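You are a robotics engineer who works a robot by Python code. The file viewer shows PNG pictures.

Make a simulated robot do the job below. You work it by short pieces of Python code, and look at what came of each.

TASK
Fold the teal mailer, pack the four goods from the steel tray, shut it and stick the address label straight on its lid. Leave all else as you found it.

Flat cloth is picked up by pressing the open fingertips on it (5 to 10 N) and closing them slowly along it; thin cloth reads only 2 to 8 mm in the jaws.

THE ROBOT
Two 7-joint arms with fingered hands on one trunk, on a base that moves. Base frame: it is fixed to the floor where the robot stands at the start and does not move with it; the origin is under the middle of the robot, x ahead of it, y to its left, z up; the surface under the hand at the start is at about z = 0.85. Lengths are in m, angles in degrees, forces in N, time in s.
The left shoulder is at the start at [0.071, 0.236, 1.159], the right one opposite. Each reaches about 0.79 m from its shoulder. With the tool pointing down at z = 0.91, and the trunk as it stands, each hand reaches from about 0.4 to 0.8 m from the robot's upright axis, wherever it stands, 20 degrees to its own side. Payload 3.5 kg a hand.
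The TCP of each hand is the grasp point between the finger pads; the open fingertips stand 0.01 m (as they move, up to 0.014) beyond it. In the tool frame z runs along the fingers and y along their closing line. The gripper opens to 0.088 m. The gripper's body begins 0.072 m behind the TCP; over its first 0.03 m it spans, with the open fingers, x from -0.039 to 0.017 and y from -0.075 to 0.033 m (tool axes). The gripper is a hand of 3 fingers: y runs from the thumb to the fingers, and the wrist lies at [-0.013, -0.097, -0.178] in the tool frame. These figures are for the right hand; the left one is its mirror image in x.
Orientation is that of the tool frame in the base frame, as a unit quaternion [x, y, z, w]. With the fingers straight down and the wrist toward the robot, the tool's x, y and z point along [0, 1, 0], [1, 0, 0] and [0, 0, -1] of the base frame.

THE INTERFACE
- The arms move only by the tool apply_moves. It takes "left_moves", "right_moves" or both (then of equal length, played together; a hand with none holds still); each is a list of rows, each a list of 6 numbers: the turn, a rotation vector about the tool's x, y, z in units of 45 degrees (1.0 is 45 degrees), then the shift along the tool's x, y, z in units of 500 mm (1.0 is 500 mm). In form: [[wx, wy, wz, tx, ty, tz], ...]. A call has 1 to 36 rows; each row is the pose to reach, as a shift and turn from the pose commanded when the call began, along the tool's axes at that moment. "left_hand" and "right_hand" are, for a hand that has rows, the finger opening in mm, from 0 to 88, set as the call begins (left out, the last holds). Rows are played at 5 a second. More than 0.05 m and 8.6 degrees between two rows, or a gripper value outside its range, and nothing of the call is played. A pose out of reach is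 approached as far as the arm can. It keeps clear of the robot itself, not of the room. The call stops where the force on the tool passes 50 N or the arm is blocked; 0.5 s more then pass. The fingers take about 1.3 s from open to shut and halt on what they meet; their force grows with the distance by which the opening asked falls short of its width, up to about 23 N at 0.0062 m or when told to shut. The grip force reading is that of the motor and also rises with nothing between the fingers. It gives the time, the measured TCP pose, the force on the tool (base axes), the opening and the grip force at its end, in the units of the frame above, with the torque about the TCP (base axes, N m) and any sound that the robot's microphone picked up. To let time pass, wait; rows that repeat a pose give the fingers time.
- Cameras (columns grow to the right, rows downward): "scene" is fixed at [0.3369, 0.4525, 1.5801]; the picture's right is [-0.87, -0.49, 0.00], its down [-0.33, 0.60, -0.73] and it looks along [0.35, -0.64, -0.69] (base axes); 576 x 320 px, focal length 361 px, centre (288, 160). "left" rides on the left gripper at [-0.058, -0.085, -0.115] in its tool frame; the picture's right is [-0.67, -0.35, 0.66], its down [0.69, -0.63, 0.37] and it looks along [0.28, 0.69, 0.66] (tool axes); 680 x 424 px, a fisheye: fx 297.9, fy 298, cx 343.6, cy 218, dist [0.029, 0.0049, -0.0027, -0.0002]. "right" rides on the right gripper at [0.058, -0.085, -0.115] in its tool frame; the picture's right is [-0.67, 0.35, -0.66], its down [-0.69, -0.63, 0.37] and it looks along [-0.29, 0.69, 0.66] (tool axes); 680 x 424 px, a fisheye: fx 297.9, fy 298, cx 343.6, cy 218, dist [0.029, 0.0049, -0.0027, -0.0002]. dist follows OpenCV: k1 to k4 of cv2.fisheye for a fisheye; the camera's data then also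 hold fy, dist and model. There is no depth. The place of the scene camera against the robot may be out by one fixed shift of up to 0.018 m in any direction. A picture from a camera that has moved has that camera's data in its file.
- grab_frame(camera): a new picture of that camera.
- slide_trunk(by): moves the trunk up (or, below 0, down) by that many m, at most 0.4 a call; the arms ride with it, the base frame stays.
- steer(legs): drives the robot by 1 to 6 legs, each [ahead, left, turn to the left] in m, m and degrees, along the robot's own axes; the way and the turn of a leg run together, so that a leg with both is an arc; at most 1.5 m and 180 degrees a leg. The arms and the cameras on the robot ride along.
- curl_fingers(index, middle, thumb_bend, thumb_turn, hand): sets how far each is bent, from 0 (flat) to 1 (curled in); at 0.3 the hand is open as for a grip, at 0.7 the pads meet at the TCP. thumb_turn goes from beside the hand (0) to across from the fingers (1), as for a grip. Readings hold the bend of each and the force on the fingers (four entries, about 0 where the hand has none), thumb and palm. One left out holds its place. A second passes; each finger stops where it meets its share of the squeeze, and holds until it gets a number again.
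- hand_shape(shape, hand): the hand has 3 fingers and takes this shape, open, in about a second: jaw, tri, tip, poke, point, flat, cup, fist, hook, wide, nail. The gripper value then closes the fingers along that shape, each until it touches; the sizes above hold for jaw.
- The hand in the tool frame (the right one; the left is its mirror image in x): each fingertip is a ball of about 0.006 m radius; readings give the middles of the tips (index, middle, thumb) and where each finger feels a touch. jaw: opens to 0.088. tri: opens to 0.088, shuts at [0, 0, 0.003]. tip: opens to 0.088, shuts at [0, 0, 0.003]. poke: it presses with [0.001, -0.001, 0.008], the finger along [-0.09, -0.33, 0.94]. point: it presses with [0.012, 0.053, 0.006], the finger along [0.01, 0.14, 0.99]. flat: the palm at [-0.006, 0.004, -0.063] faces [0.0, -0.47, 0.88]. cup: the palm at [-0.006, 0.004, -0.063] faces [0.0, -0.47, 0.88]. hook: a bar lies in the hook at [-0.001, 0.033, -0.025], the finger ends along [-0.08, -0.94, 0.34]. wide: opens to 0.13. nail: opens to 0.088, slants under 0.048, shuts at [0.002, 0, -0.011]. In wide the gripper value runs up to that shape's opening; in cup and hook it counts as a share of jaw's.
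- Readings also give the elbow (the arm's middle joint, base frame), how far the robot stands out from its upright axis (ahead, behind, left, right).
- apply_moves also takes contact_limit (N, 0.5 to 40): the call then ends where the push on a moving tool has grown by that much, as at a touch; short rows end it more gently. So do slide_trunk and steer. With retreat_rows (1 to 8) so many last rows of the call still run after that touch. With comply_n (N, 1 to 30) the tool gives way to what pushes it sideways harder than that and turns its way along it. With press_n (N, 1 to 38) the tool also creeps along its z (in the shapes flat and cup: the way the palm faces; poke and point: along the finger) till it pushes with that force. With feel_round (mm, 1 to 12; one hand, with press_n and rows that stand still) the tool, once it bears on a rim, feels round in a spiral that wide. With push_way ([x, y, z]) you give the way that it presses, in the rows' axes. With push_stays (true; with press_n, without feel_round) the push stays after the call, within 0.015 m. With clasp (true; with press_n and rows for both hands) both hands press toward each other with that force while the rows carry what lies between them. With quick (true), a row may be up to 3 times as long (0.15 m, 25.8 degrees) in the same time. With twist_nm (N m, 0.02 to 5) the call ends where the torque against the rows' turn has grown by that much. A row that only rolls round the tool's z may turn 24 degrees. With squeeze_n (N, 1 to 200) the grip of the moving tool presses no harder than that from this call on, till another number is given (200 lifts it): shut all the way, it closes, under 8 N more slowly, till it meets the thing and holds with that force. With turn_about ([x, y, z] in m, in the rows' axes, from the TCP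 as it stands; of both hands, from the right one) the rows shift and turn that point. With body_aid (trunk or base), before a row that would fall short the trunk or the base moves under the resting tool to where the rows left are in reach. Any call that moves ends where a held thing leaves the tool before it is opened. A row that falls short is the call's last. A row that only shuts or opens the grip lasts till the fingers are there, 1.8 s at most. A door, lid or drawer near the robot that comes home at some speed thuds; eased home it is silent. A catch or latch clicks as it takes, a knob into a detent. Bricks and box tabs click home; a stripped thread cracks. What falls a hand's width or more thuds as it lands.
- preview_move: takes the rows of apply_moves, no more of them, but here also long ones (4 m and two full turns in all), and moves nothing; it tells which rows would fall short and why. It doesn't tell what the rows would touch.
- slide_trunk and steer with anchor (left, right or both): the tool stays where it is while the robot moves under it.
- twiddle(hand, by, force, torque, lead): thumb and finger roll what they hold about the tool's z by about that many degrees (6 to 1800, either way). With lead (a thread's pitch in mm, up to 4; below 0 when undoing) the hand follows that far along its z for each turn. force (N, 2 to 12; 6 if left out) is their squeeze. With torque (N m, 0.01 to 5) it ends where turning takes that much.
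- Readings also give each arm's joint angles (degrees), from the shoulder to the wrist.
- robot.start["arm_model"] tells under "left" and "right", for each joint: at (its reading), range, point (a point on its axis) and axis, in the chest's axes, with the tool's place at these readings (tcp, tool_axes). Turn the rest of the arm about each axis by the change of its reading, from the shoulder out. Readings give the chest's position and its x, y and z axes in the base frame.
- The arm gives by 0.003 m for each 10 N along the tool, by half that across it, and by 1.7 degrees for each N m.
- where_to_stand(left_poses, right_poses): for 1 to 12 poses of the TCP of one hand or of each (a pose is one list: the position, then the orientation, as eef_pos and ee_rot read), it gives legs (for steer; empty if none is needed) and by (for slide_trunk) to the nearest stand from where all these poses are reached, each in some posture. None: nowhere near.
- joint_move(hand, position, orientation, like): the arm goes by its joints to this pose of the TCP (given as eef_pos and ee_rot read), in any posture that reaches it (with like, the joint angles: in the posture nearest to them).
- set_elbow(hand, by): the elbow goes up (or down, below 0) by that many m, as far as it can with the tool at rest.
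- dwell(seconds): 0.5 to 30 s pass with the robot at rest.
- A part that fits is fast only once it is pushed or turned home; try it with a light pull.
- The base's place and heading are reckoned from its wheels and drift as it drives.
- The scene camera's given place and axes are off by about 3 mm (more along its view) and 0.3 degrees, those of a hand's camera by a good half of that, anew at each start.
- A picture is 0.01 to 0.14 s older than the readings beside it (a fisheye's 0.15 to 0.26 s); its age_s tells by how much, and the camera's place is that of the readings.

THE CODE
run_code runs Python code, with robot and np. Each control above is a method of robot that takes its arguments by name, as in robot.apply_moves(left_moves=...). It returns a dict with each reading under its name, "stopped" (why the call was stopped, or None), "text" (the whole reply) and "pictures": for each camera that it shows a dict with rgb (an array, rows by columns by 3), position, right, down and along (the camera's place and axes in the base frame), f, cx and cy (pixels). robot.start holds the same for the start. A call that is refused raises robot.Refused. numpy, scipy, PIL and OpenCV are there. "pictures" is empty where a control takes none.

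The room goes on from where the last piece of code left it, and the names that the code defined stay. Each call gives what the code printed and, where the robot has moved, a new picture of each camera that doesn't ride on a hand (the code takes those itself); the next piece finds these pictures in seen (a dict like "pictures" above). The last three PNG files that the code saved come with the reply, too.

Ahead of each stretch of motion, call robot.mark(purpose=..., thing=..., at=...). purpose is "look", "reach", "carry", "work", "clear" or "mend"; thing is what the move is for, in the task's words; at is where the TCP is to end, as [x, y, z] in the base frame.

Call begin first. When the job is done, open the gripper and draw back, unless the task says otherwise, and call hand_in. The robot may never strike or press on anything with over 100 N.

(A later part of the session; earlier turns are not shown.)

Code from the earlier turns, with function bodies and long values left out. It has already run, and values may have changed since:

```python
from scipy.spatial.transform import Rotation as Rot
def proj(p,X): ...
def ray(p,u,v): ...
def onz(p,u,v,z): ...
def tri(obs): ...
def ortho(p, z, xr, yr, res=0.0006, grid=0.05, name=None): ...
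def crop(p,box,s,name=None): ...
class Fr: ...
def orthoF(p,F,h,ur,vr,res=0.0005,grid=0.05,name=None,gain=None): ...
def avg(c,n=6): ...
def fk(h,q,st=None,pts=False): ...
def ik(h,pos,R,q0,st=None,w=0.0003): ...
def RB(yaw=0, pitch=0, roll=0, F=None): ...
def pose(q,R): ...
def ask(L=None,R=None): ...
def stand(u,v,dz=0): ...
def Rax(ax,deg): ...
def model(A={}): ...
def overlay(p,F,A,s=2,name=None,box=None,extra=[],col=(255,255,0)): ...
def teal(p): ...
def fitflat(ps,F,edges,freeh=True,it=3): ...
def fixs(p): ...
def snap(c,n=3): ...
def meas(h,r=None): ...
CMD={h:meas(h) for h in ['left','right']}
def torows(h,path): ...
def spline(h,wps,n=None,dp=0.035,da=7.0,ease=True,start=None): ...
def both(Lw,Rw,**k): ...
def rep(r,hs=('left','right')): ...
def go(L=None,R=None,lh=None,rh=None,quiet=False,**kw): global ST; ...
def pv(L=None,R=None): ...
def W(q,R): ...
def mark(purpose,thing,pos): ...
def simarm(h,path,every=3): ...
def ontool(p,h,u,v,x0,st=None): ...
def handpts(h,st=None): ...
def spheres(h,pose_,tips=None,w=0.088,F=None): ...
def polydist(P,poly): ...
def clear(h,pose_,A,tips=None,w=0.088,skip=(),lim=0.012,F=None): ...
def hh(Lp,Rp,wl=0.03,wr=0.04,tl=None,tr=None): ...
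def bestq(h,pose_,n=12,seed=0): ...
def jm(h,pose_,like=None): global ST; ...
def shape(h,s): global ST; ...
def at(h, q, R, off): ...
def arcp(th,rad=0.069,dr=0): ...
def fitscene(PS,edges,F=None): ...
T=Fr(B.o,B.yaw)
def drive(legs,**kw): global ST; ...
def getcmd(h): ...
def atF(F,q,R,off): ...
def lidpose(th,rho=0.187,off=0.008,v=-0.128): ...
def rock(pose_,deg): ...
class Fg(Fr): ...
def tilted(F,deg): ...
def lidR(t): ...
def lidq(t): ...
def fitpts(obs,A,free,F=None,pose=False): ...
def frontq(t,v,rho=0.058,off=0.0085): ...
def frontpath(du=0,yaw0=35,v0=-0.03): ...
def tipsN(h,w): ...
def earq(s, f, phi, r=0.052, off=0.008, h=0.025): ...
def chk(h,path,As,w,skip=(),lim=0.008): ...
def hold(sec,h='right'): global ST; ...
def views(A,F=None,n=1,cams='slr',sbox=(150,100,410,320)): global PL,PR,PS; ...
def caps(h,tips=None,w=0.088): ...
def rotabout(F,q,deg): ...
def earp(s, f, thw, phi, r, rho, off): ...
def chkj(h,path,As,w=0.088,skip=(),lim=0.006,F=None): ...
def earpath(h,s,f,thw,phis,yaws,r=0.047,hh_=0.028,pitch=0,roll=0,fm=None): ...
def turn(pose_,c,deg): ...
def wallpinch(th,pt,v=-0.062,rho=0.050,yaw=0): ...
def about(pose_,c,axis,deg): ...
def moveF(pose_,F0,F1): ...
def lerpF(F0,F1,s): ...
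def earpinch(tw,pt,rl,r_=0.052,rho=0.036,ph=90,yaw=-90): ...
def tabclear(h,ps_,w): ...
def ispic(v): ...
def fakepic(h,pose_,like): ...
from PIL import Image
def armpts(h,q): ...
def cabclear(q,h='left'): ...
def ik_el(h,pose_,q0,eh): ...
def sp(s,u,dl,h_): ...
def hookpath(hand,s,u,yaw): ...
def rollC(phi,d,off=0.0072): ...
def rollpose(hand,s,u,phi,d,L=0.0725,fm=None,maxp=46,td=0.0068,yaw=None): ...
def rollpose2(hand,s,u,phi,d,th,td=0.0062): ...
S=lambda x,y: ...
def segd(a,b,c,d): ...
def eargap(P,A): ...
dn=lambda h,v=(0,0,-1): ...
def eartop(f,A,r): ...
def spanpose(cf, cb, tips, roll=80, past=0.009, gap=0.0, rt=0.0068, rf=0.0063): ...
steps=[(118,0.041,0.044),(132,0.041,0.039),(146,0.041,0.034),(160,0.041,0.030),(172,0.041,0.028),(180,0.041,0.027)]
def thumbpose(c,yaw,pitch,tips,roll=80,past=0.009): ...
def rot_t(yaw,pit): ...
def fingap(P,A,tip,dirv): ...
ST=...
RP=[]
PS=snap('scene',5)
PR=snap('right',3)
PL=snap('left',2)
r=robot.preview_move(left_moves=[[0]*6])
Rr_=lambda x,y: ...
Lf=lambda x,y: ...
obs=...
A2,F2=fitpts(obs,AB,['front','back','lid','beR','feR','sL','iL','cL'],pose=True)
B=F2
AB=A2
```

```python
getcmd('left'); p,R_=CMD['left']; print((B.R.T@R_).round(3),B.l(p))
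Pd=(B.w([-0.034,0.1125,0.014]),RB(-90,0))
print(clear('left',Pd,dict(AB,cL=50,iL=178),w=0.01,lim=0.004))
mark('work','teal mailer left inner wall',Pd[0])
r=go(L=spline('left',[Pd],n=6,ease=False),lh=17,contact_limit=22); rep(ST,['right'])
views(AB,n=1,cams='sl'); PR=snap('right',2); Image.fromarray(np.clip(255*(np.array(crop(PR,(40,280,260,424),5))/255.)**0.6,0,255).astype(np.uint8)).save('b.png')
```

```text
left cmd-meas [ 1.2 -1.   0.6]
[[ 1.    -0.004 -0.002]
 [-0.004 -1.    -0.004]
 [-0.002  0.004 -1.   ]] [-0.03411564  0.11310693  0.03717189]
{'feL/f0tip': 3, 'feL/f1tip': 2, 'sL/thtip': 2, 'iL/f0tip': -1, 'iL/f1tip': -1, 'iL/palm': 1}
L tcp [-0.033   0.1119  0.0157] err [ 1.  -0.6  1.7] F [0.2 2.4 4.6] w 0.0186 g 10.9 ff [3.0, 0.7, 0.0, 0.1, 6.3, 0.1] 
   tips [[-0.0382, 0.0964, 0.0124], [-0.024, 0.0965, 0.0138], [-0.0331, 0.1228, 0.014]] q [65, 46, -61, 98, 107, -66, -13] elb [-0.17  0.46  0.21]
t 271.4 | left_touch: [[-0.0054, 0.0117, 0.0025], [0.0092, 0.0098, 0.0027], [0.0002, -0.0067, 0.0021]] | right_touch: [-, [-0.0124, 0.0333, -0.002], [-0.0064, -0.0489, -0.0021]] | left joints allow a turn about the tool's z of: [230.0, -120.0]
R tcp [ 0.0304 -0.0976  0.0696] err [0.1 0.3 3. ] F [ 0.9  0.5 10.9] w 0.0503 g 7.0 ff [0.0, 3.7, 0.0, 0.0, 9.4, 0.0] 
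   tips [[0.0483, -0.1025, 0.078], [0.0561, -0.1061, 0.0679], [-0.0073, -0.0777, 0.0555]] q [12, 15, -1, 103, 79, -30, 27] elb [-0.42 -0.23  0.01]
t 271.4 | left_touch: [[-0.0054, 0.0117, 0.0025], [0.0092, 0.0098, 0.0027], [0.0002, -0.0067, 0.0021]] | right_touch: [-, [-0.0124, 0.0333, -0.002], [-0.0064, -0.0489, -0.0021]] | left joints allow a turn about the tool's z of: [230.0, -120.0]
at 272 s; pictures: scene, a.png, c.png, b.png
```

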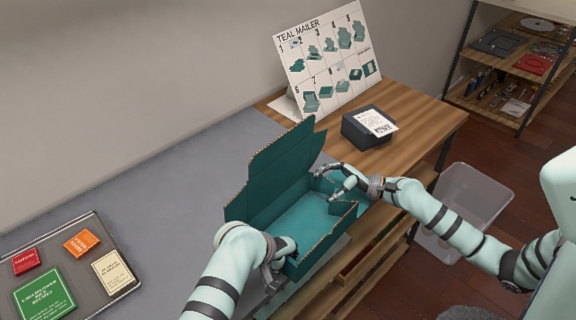

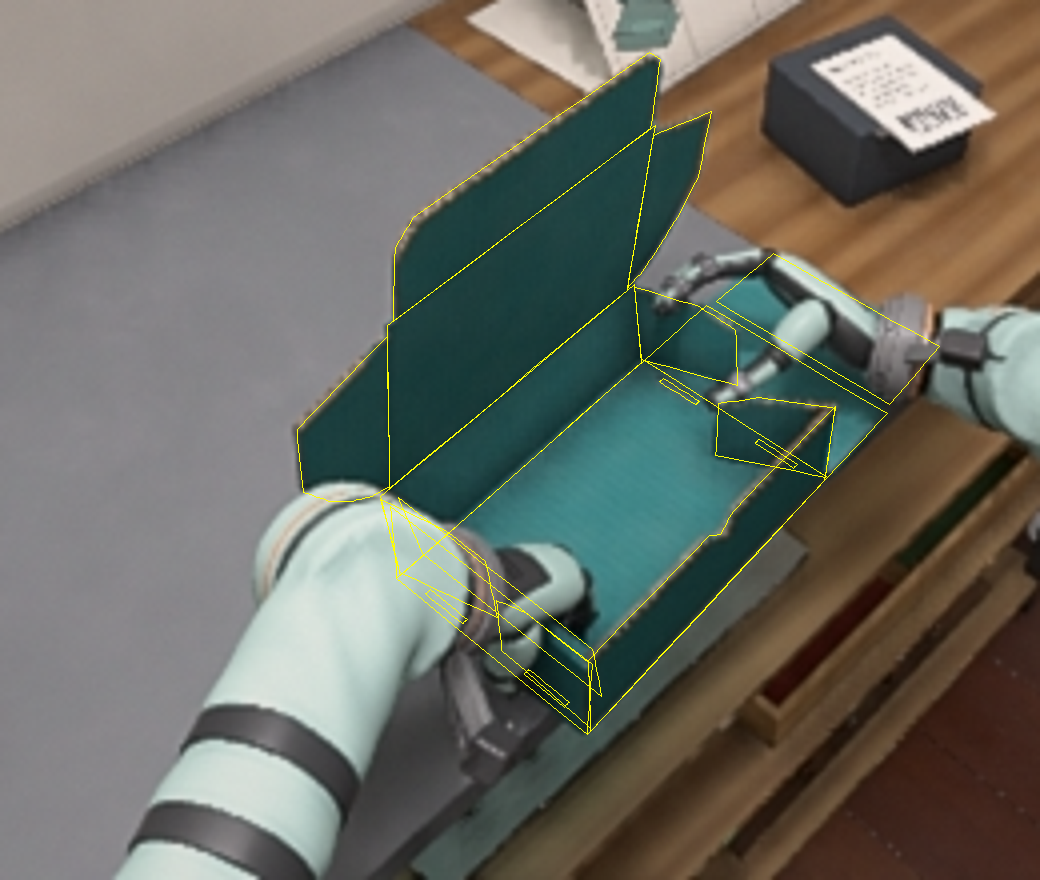

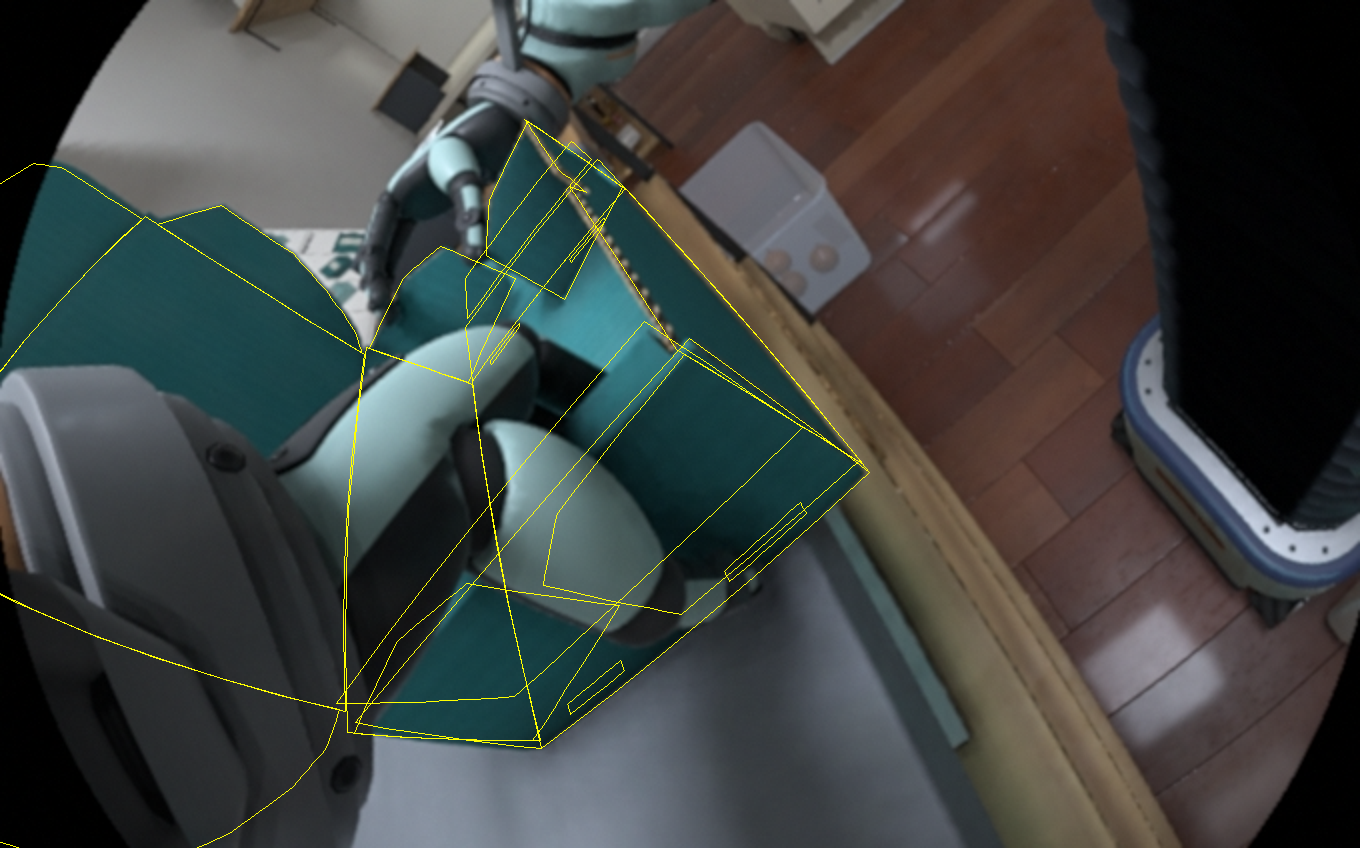

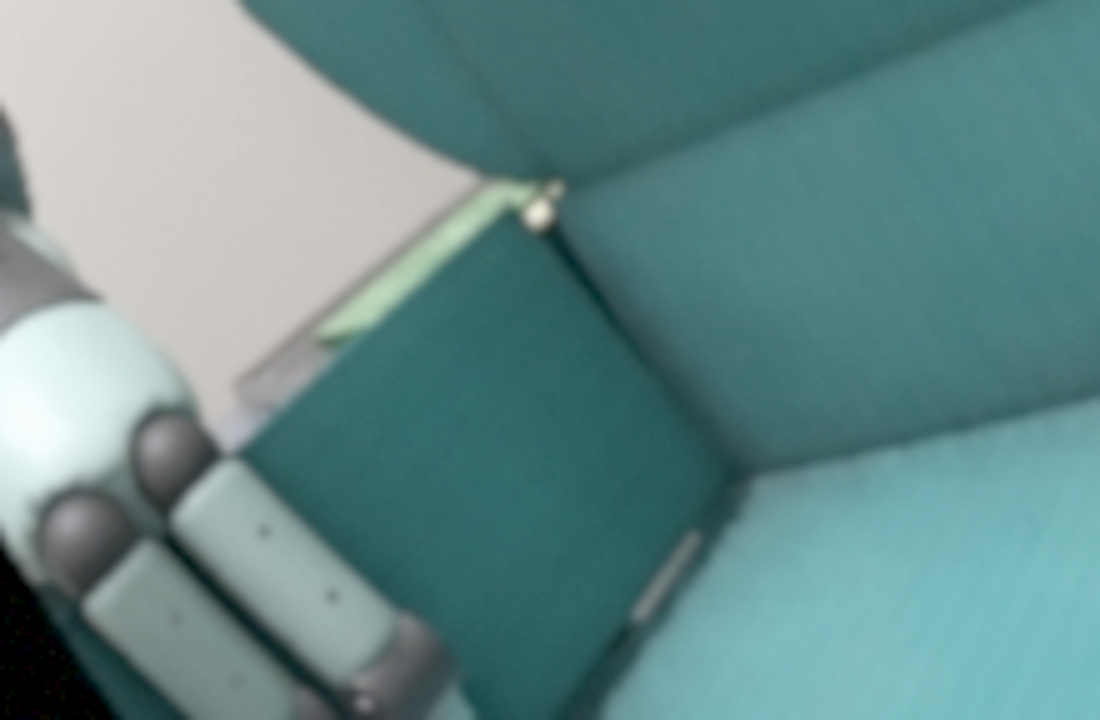

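```python
Pd=(B.w([-0.034,0.1145,0.0135]),RB(-90,0))
r=go(L=spline('left',[Pd],n=2,ease=False)+[Pd]*3,lh=4); rep(ST,['right']); print(r['left_fingertips'])
PL=snap('left',2); crop(PL,(170,60,490,424),3,'c.png'); PR=snap('right',2); Image.fromarray(np.clip(255*(np.array(crop(PR,(40,280,260,424),5))/255.)**0.6,0,255).astype(np.uint8)).save('b.png')
```

```text
L tcp [-0.0338  0.114   0.014 ] err [ 0.2 -0.5  0.5] F [-0.5  1.4  1.7] w 0.0123 g 22.6 ff [11.4, 5.9, 0.0, 0.1, 18.4, 0.1] 
   tips [[-0.0376, 0.1025, 0.012], [-0.0245, 0.1022, 0.0123], [-0.0334, 0.1186, 0.014]] q [65, 46, -61, 98, 107, -66, -13] elb [-0.17  0.46  0.21]
t 272.7 | left_touch: [[-0.0043, 0.0076, 0.0009], [0.0093, 0.008, 0.0016], [0.0001, -0.0014, 0.0001]] | right_touch: [-, [-0.0128, 0.0354, -0.0052], [-0.0057, -0.0502, -0.0018]] | left joints allow a turn about the tool's z of: [230.0, -120.0]
R tcp [ 0.0305 -0.0975  0.0694] err [0.2 0.3 2.8] F [0.1 1.5 9.8] w 0.0517 g 6.4 ff [0.0, 3.3, 0.0, 0.0, 9.6, 0.0] 
   tips [[0.0484, -0.1025, 0.0778], [0.0562, -0.1061, 0.0677], [-0.008, -0.0764, 0.0551]] q [12, 15, -1, 103, 79, -30, 27] elb [-0.42 -0.23  0.01]
t 272.7 | left_touch: [[-0.0043, 0.0076, 0.0009], [0.0093, 0.008, 0.0016], [0.0001, -0.0014, 0.0001]] | right_touch: [-, [-0.0128, 0.0354, -0.0052], [-0.0057, -0.0502, -0.0018]] | left joints allow a turn about the tool's z of: [230.0, -120.0]
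[[-0.0038, 0.0115, 0.002], [0.0093, 0.0118, 0.0017], [0.0004, -0.0046, 0.0]]
at 273 s; pictures: scene, c.png, b.png
```

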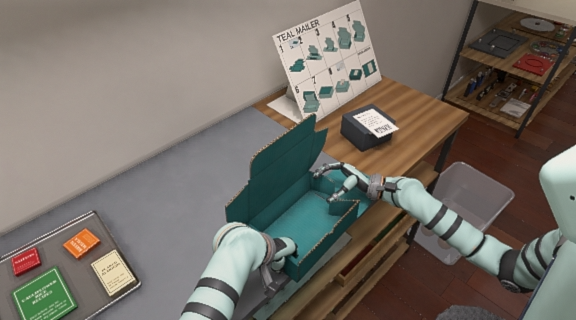

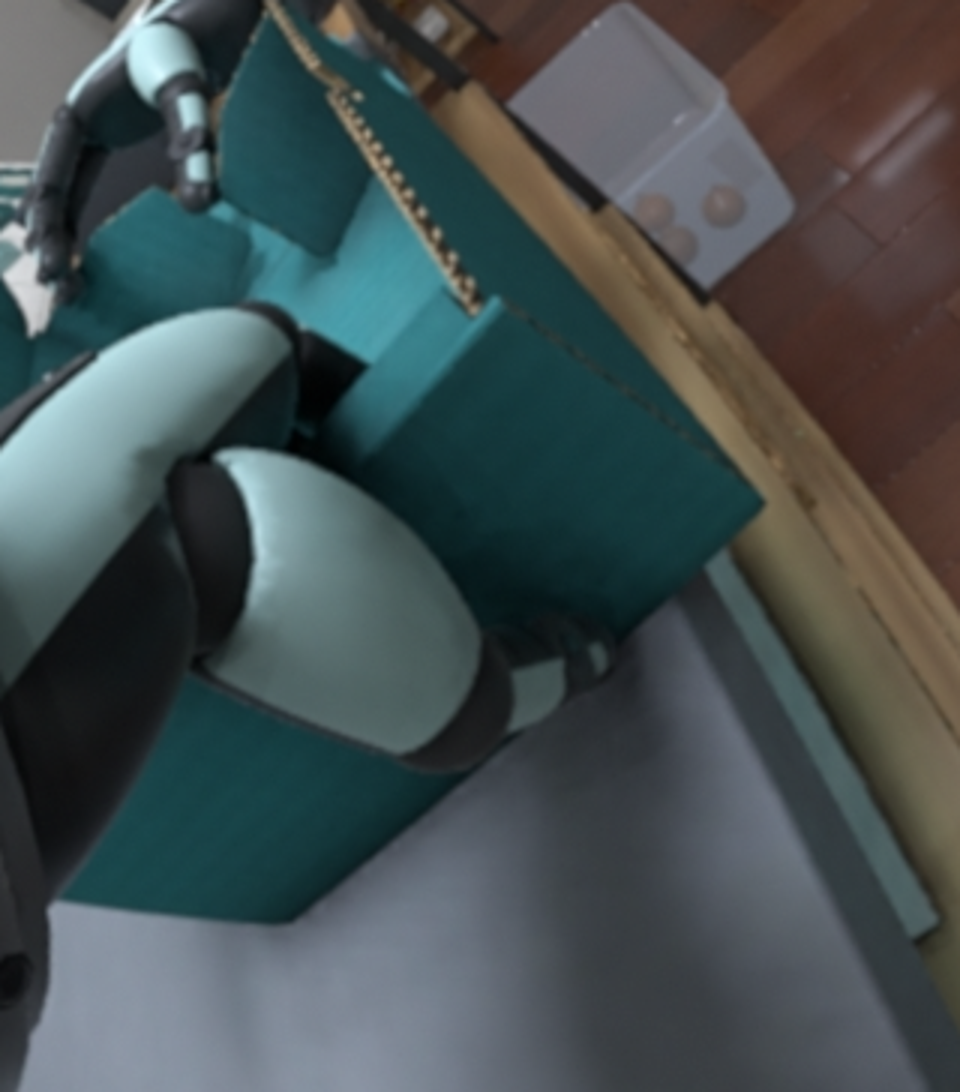

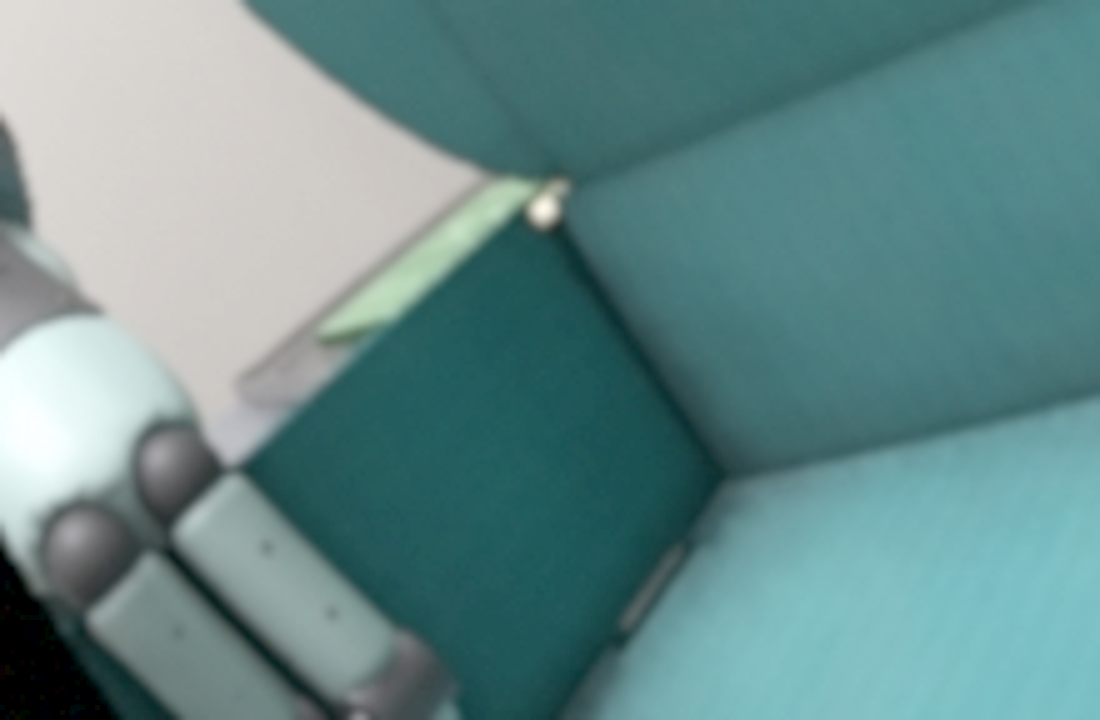

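```python
Pd=(B.w([-0.034,0.1145,0.0055]),RB(-90,0))
r=go(L=spline('left',[Pd],n=4,ease=False),contact_limit=28); rep(ST,['right']); print(r['text'][-400:])
PL=snap('left',2); crop(PL,(170,60,490,424),3,'c.png'); PR=snap('right',2); Image.fromarray(np.clip(255*(np.array(crop(PR,(40,280,260,424),5))/255.)**0.6,0,255).astype(np.uint8)).save('b.png')
```

```text
L tcp [-0.0341  0.1136  0.0125] err [-0.1 -0.9  7. ] F [-0.5  2.3 17.4] w 0.0129 g 23.2 ff [12.5, 6.7, 0.0, 0.0, 21.8, 0.1] 
   tips [[-0.0379, 0.1021, 0.0105], [-0.0252, 0.1033, 0.0101], [-0.0337, 0.1182, 0.0125]] q [65, 46, -61, 97, 107, -65, -14] elb [-0.17  0.46  0.21]
t 273.8 | left_touch: [[-0.0044, 0.0087, 0.0027], [0.009, 0.007, 0.0014], [0.0, -0.0012, 0.0003]] | right_touch: [-, [-0.0139, 0.035, -0.005], [-0.0054, -0.0498, -0.0024]] | left joints allow a turn about the tool's z of: [230.0, -120.0]
R tcp [ 0.03   -0.0971  0.0695] err [-0.3  0.7  2.9] F [ 3.2  0.5 10. ] w 0.0516 g 6.4 ff [0.0, 2.9, 0.0, 0.1, 10.3, 0.0] 
   tips [[0.0479, -0.1021, 0.0779], [0.0564, -0.1062, 0.0685], [-0.0085, -0.076, 0.0552]] q [13, 15, -1, 103, 79, -30, 27] elb [-0.42 -0.23  0.01]
t 273.8 | left_touch: [[-0.0044, 0.0087, 0.0027], [0.009, 0.007, 0.0014], [0.0, -0.0012, 0.0003]] | right_touch: [-, [-0.0139, 0.035, -0.005], [-0.0054, -0.0498, -0.0024]] | left joints allow a turn about the tool's z of: [230.0, -120.0]
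.4, -30.0, 26.6]
right_elbow: [0.0961, -0.1407, 0.8602]
left joints allow a turn about the tool's z of: [230.0, -120.0]
trunk travel left (down, up): [-0.229, 0.225]
robot x, y, heading: [0.0794, 0.1891, -16.2]
stands out: [0.59, 0.251, 0.455, 0.37]
chest position: [0.0889, 0.188, 1.1526]
chest axes: [[0.9517, -0.2761, -0.1347], [0.2785, 0.9604, -0.0006], [0.1295, -0.0369, 0.9909]]
stops so far: 2
at 274 s; pictures: scene, c.png, b.png
```

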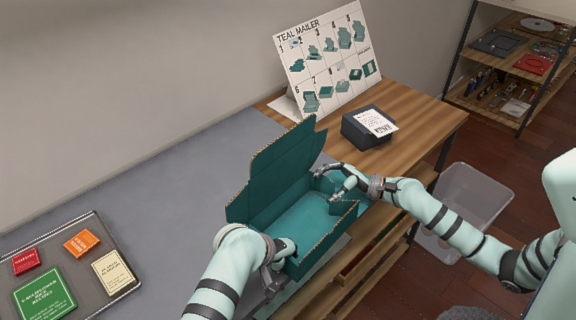

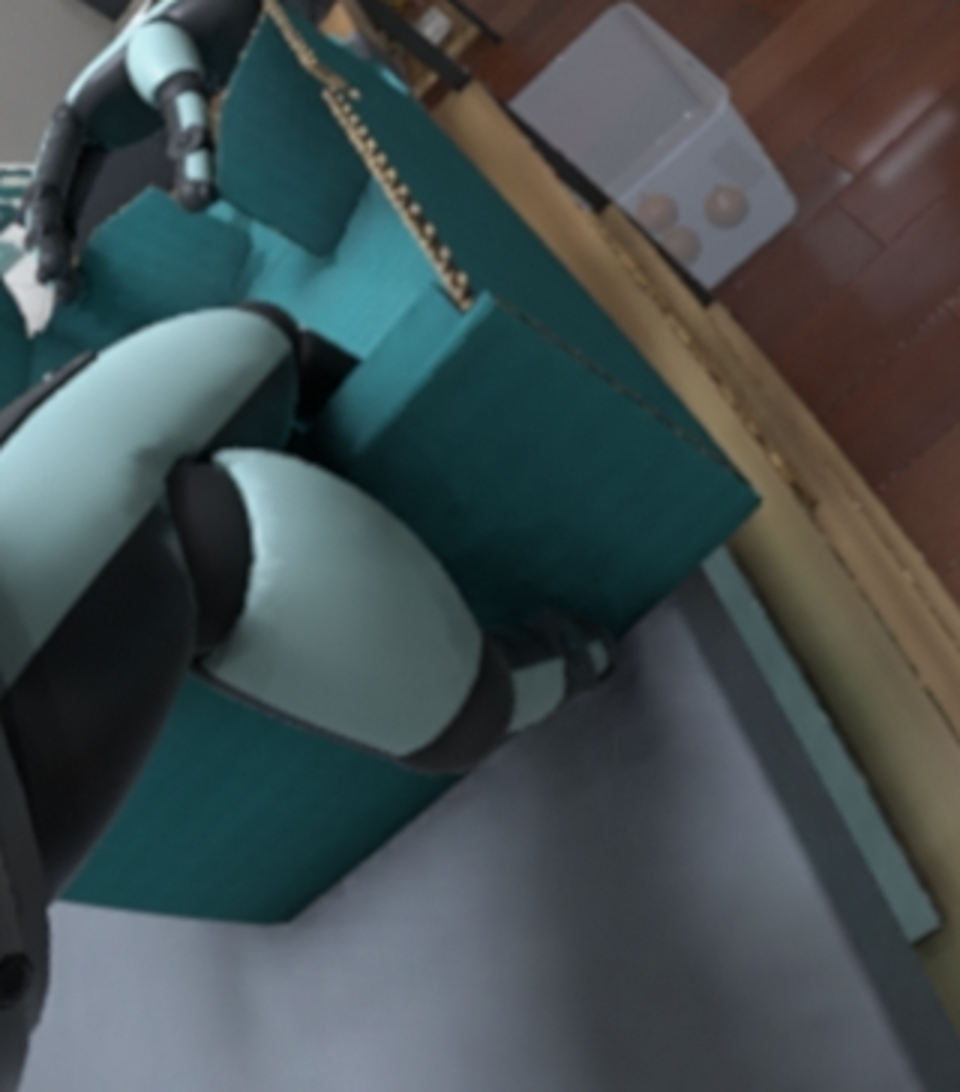

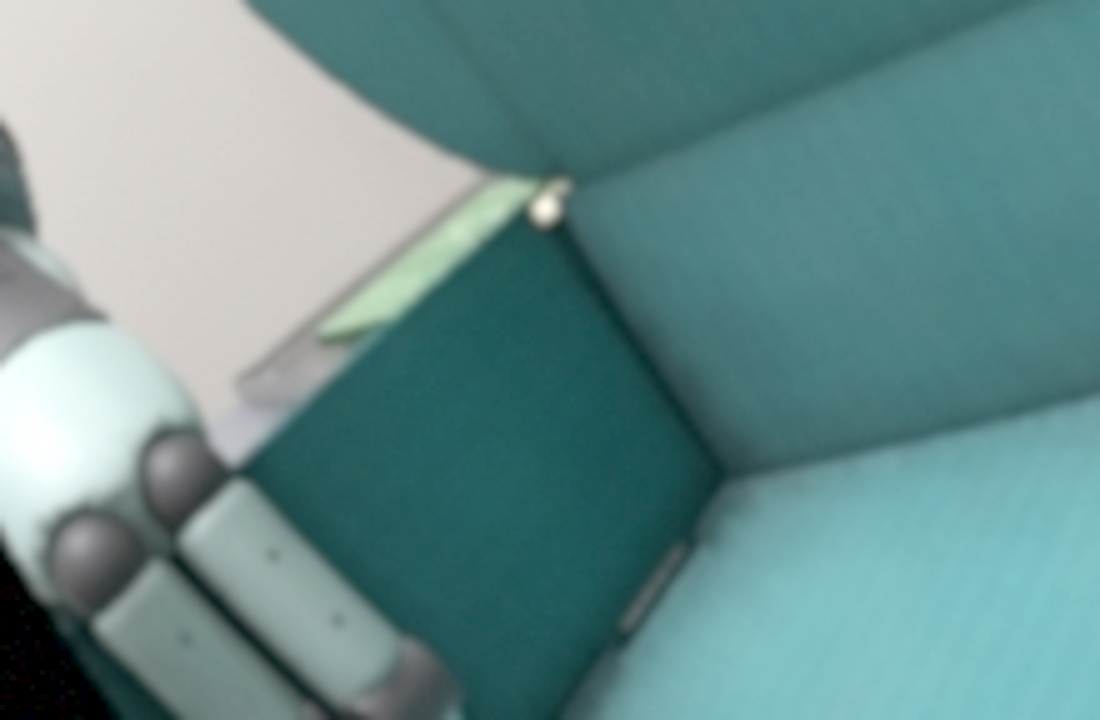

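```python
PR=snap('right',10)
def gam(im,g=0.55): return Image.fromarray(np.clip(255*(np.array(im)/255.)**g,0,255).astype(np.uint8))
gam(crop(PR,(145,360,205,424),16)).save('a.png')
A_=dict(AB,sL=90,iL=182,cL=65)
gam(overlay(PR,B,A_,10,box=(110,305,215,424))).save('b.png')
print(ST['text'])
```

```text
time: 273.8
left_eef_pos: [0.5447, 0.1095, 0.8645]
left_ee_rot: [0.994, -0.109, 0.001, 0.001]
left_force: [0.0, 2.4, 17.4]
left_ft_torque: [-0.06, 0.05, 0.0]
left_gripper_width: 0.0129
left_grip_force: 23.2
left_shape: jaw
left_bend: [0.67, 0.67, 0.67, 1.0]
left_finger forces: [12.5, 6.7, 0.0, 0.0, 21.8, 0.1]
left_fingertips: [[-0.0038, 0.0115, 0.002], [0.0089, 0.0103, 0.0024], [0.0004, -0.0046, 0.0]]
left_touch: [[-0.0044, 0.0087, 0.0027], [0.009, 0.007, 0.0014], [0.0, -0.0012, 0.0003]]
left_joint angles: [64.6, 46.1, -61.1, 97.2, 106.8, -65.2, -13.6]
left_elbow: [0.4828, 0.473, 1.0571]
right_eef_pos: [0.5621, -0.1101, 0.9215]
right_ee_rot: [0.647, 0.405, 0.619, -0.186]
right_force: [3.2, -0.2, 10.0]
right_ft_torque: [0.12, 0.11, -0.11]
right_gripper_width: 0.0516
right_grip_force: 6.4
right_shape: fingers
right_bend: [0.57, 0.5, 0.37, 1.0]
right_finger forces: [0.0, 2.9, 0.0, 0.1, 10.3, 0.0]
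right_fingertips: [[0.0039, 0.0198, 0.0029], [-0.0075, 0.0265, 0.0049], [-0.002, -0.046, 0.0023]]
right_touch: [-, [-0.0139, 0.035, -0.005], [-0.0054, -0.0498, -0.0024]]
right_joint angles: [12.6, 14.7, -1.0, 103.0, 79.4, -30.0, 26.6]
right_elbow: [0.0961, -0.1407, 0.8602]
left joints allow a turn about the tool's z of: [230.0, -120.0]
trunk travel left (down, up): [-0.229, 0.225]
robot x, y, heading: [0.0794, 0.1891, -16.2]
stands out: [0.59, 0.251, 0.455, 0.37]
chest position: [0.0889, 0.188, 1.1526]
chest axes: [[0.9517, -0.2761, -0.1347], [0.2785, 0.9604, -0.0006], [0.1295, -0.0369, 0.9909]]
stops so far: 2
at 274 s; pictures: a.png, b.png
```

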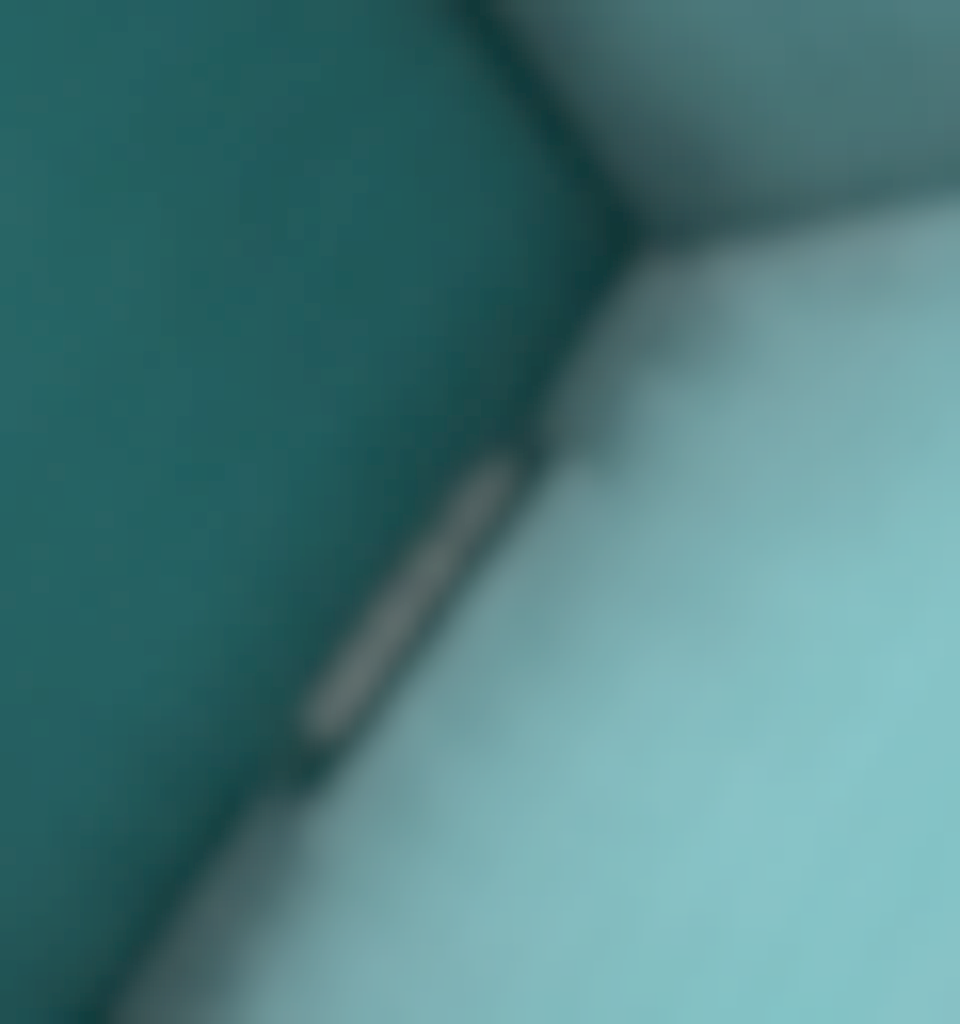

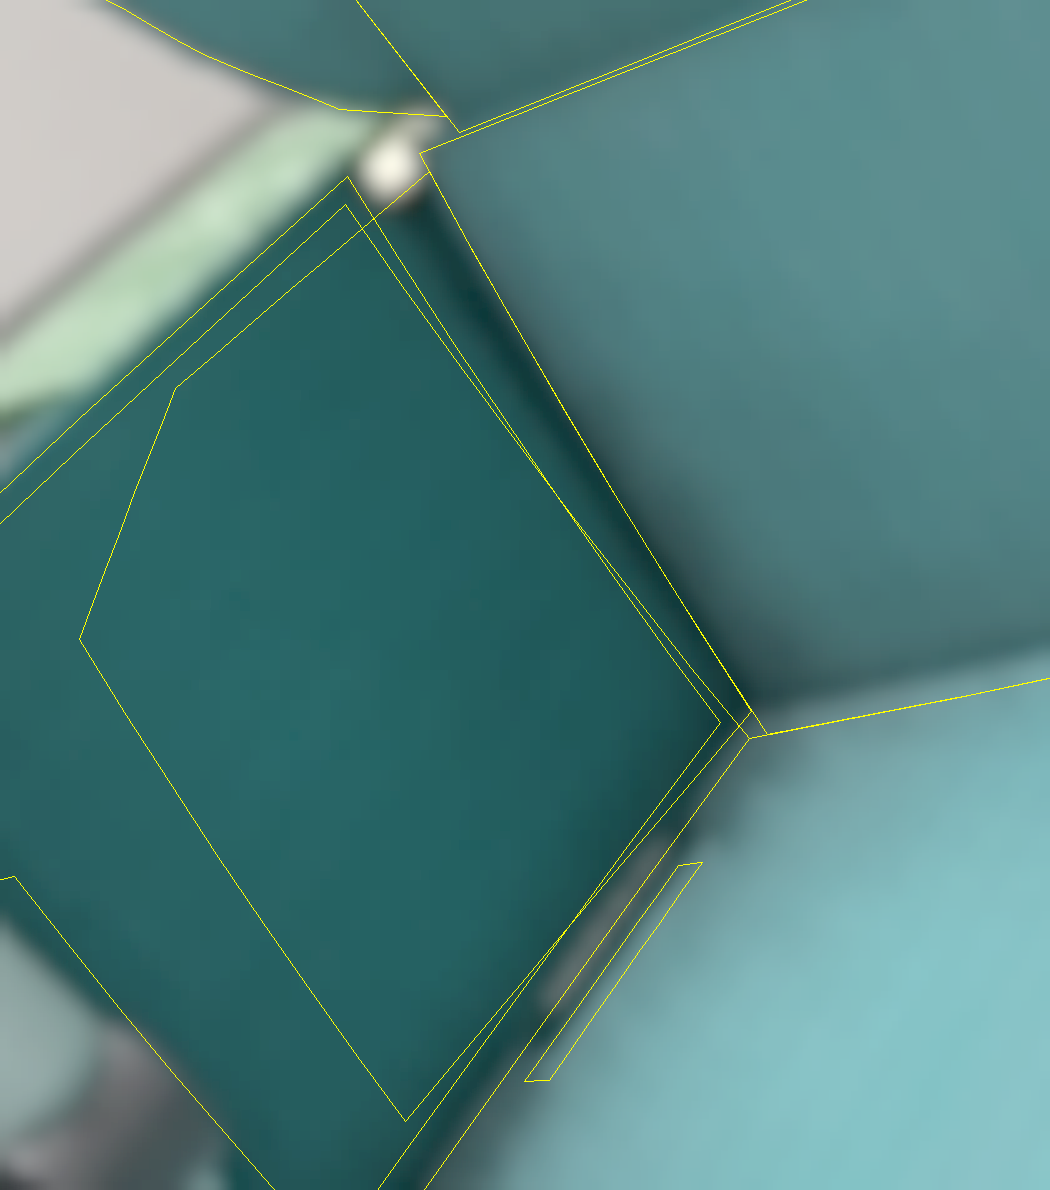

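```python
getcmd('right'); p,R_=CMD['right']
fc=p+R_@np.array([-0.008,0.033,-0.004])
ax=np.cross(R_[:,1],[0,0,1]); ax/=np.linalg.norm(ax)
def rot_f(pit,d):
    Q=Rot.from_rotvec(np.radians(pit)*ax).as_matrix(); return (fc+Q@(p-fc)+B.R@np.array(d),Q@R_)
path=[rot_f(-6,[0,0,0.0005]),rot_f(-12,[0,0,0]),rot_f(-14,[0,0,-0.001])]+[rot_f(-14,[-0.0105*k/5,0.002*k/5,-0.001-0.003*k/5]) for k in range(1,6)]
Tn=np.array(ST['right_fingertips']); print(B.l(path[-1][0]+Tn@path[-1][1].T).round(4))
mark('work','teal mailer back wall',path[-1][0])
r=go(R=path,press_n=8,push_way=dn('right')); rep(ST,['left'])
AB.update(sL=90,iL=182,cL=65,back=88)
views(AB,n=1,cams='sr')
```

```text
right cmd-meas [ 0.3 -0.7 -1.9]
[[ 0.0395 -0.1017  0.0756]
 [ 0.0458 -0.1048  0.0641]
 [-0.0201 -0.0741  0.0686]]
R tcp [ 0.0301 -0.0978  0.0742] err [0. 0. 0.] F [-0.7 -0.1  4.7] w 0.0564 g 2.5 ff [0.0, 5.9, 0.0, 0.1, 0.0, 0.0] 
   tips [[0.0491, -0.1032, 0.0792], [0.0556, -0.1067, 0.0673], [-0.0142, -0.0787, 0.0612]] q [14, 13, 2, 106, 68, -41, 51] elb [-0.41 -0.22  0.01]
t 275.0 | left_touch: [[-0.0057, 0.0079, 0.0012], [0.0085, 0.0081, 0.0017], [-0.0015, -0.002, 0.0002]] | right_touch: [-, [-0.0118, 0.0368, -0.0054], -] | right joints allow a turn about the tool's z of: [90.0, -10.0] | stopped in row 4 (right hand): the held thing left the tool; the commanded pose is now the measured one
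L tcp [-0.033   0.1121  0.0126] err [ 1.  -2.4  7.1] F [-0.   1.5  3.9] w 0.0125 g 23.1 ff [12.2, 5.6, 0.1, 0.0, 19.3, 0.0] 
   tips [[-0.0385, 0.1009, 0.0106], [-0.0241, 0.1018, 0.0103], [-0.0339, 0.117, 0.013]] q [65, 46, -61, 98, 107, -65, -14] elb [-0.17  0.46  0.21]
t 275.0 | left_touch: [[-0.0057, 0.0079, 0.0012], [0.0085, 0.0081, 0.0017], [-0.0015, -0.002, 0.0002]] | right_touch: [-, [-0.0118, 0.0368, -0.0054], -] | right joints allow a turn about the tool's z of: [90.0, -10.0] | stopped in row 4 (right hand): the held thing left the tool; the commanded pose is now the measured one
at 275 s; pictures: scene, a.png, b.png
```

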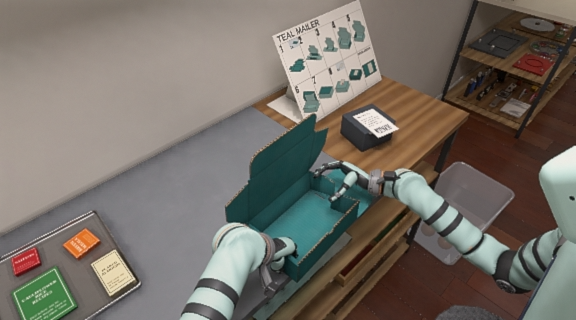

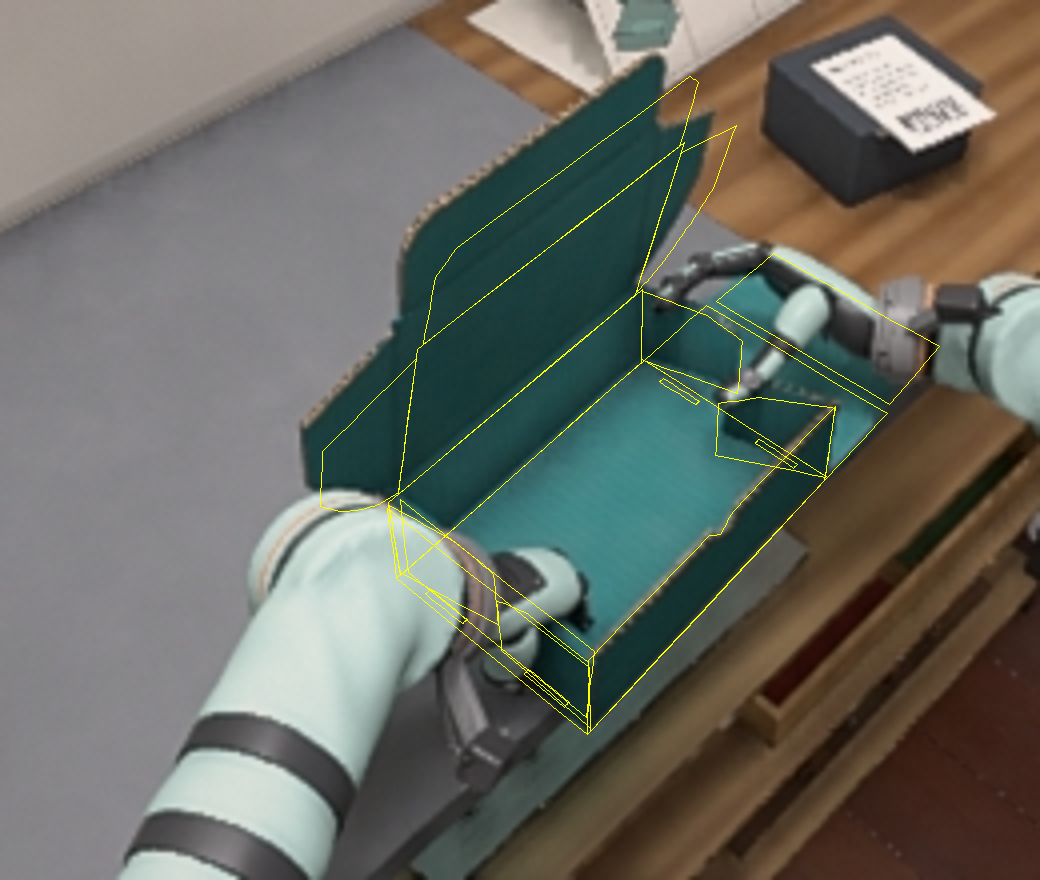

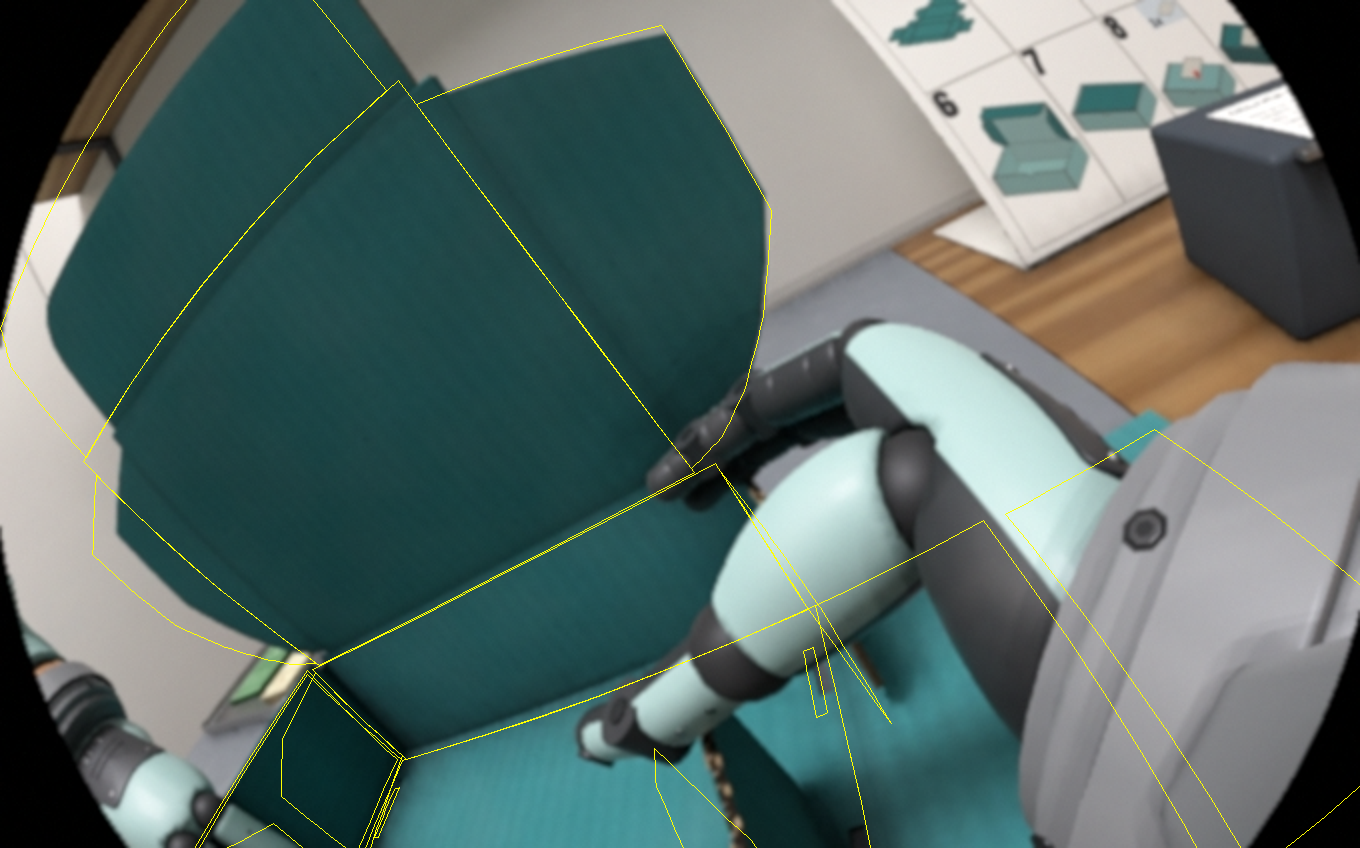

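```python
getcmd('right'); p,R_=CMD['right']
path=[(p+B.R@np.array([-0.0105*k/5,0.002*k/5,-0.001-0.003*k/5]),R_) for k in range(0,6)]
r=go(R=path,press_n=8,push_way=dn('right')); rep(ST,['left'])
views(AB,n=1,cams='sr')
```

```text
right cmd-meas [ 0.2 -0.1 -0.5]
R tcp [ 0.0209 -0.0954  0.0741] err [0. 0. 0.] F [ 2.8  0.2 10.1] w 0.0565 g 4.8 ff [0.0, 9.0, 0.0, 0.0, 0.2, 0.1] 
   tips [[0.0399, -0.1008, 0.0792], [0.0495, -0.1049, 0.0693], [-0.0234, -0.0765, 0.0607]] q [12, 13, 1, 108, 68, -40, 50] elb [-0.42 -0.22  0.01]
t 276.6 | left_touch: [[-0.0061, 0.0083, 0.0018], [0.0085, 0.0078, 0.0017], [-0.0011, -0.0025, -0.0005]] | right_touch: [-, [-0.0108, 0.0391, -0.0048], -] | right joints allow a turn about the tool's z of: [90.0, -10.0]
L tcp [-0.0331  0.1122  0.0127] err [ 0.9 -2.3  7.2] F [-0.2  1.2  4.3] w 0.0124 g 23.4 ff [11.8, 5.9, 0.0, 0.0, 18.8, 0.1] 
   tips [[-0.0403, 0.101, 0.0107], [-0.0242, 0.1019, 0.0104], [-0.0341, 0.1171, 0.0131]] q [65, 46, -61, 98, 107, -65, -13] elb [-0.17  0.46  0.21]
t 276.6 | left_touch: [[-0.0061, 0.0083, 0.0018], [0.0085, 0.0078, 0.0017], [-0.0011, -0.0025, -0.0005]] | right_touch: [-, [-0.0108, 0.0391, -0.0048], -] | right joints allow a turn about the tool's z of: [90.0, -10.0]
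at 277 s; pictures: scene, a.png, b.png
```

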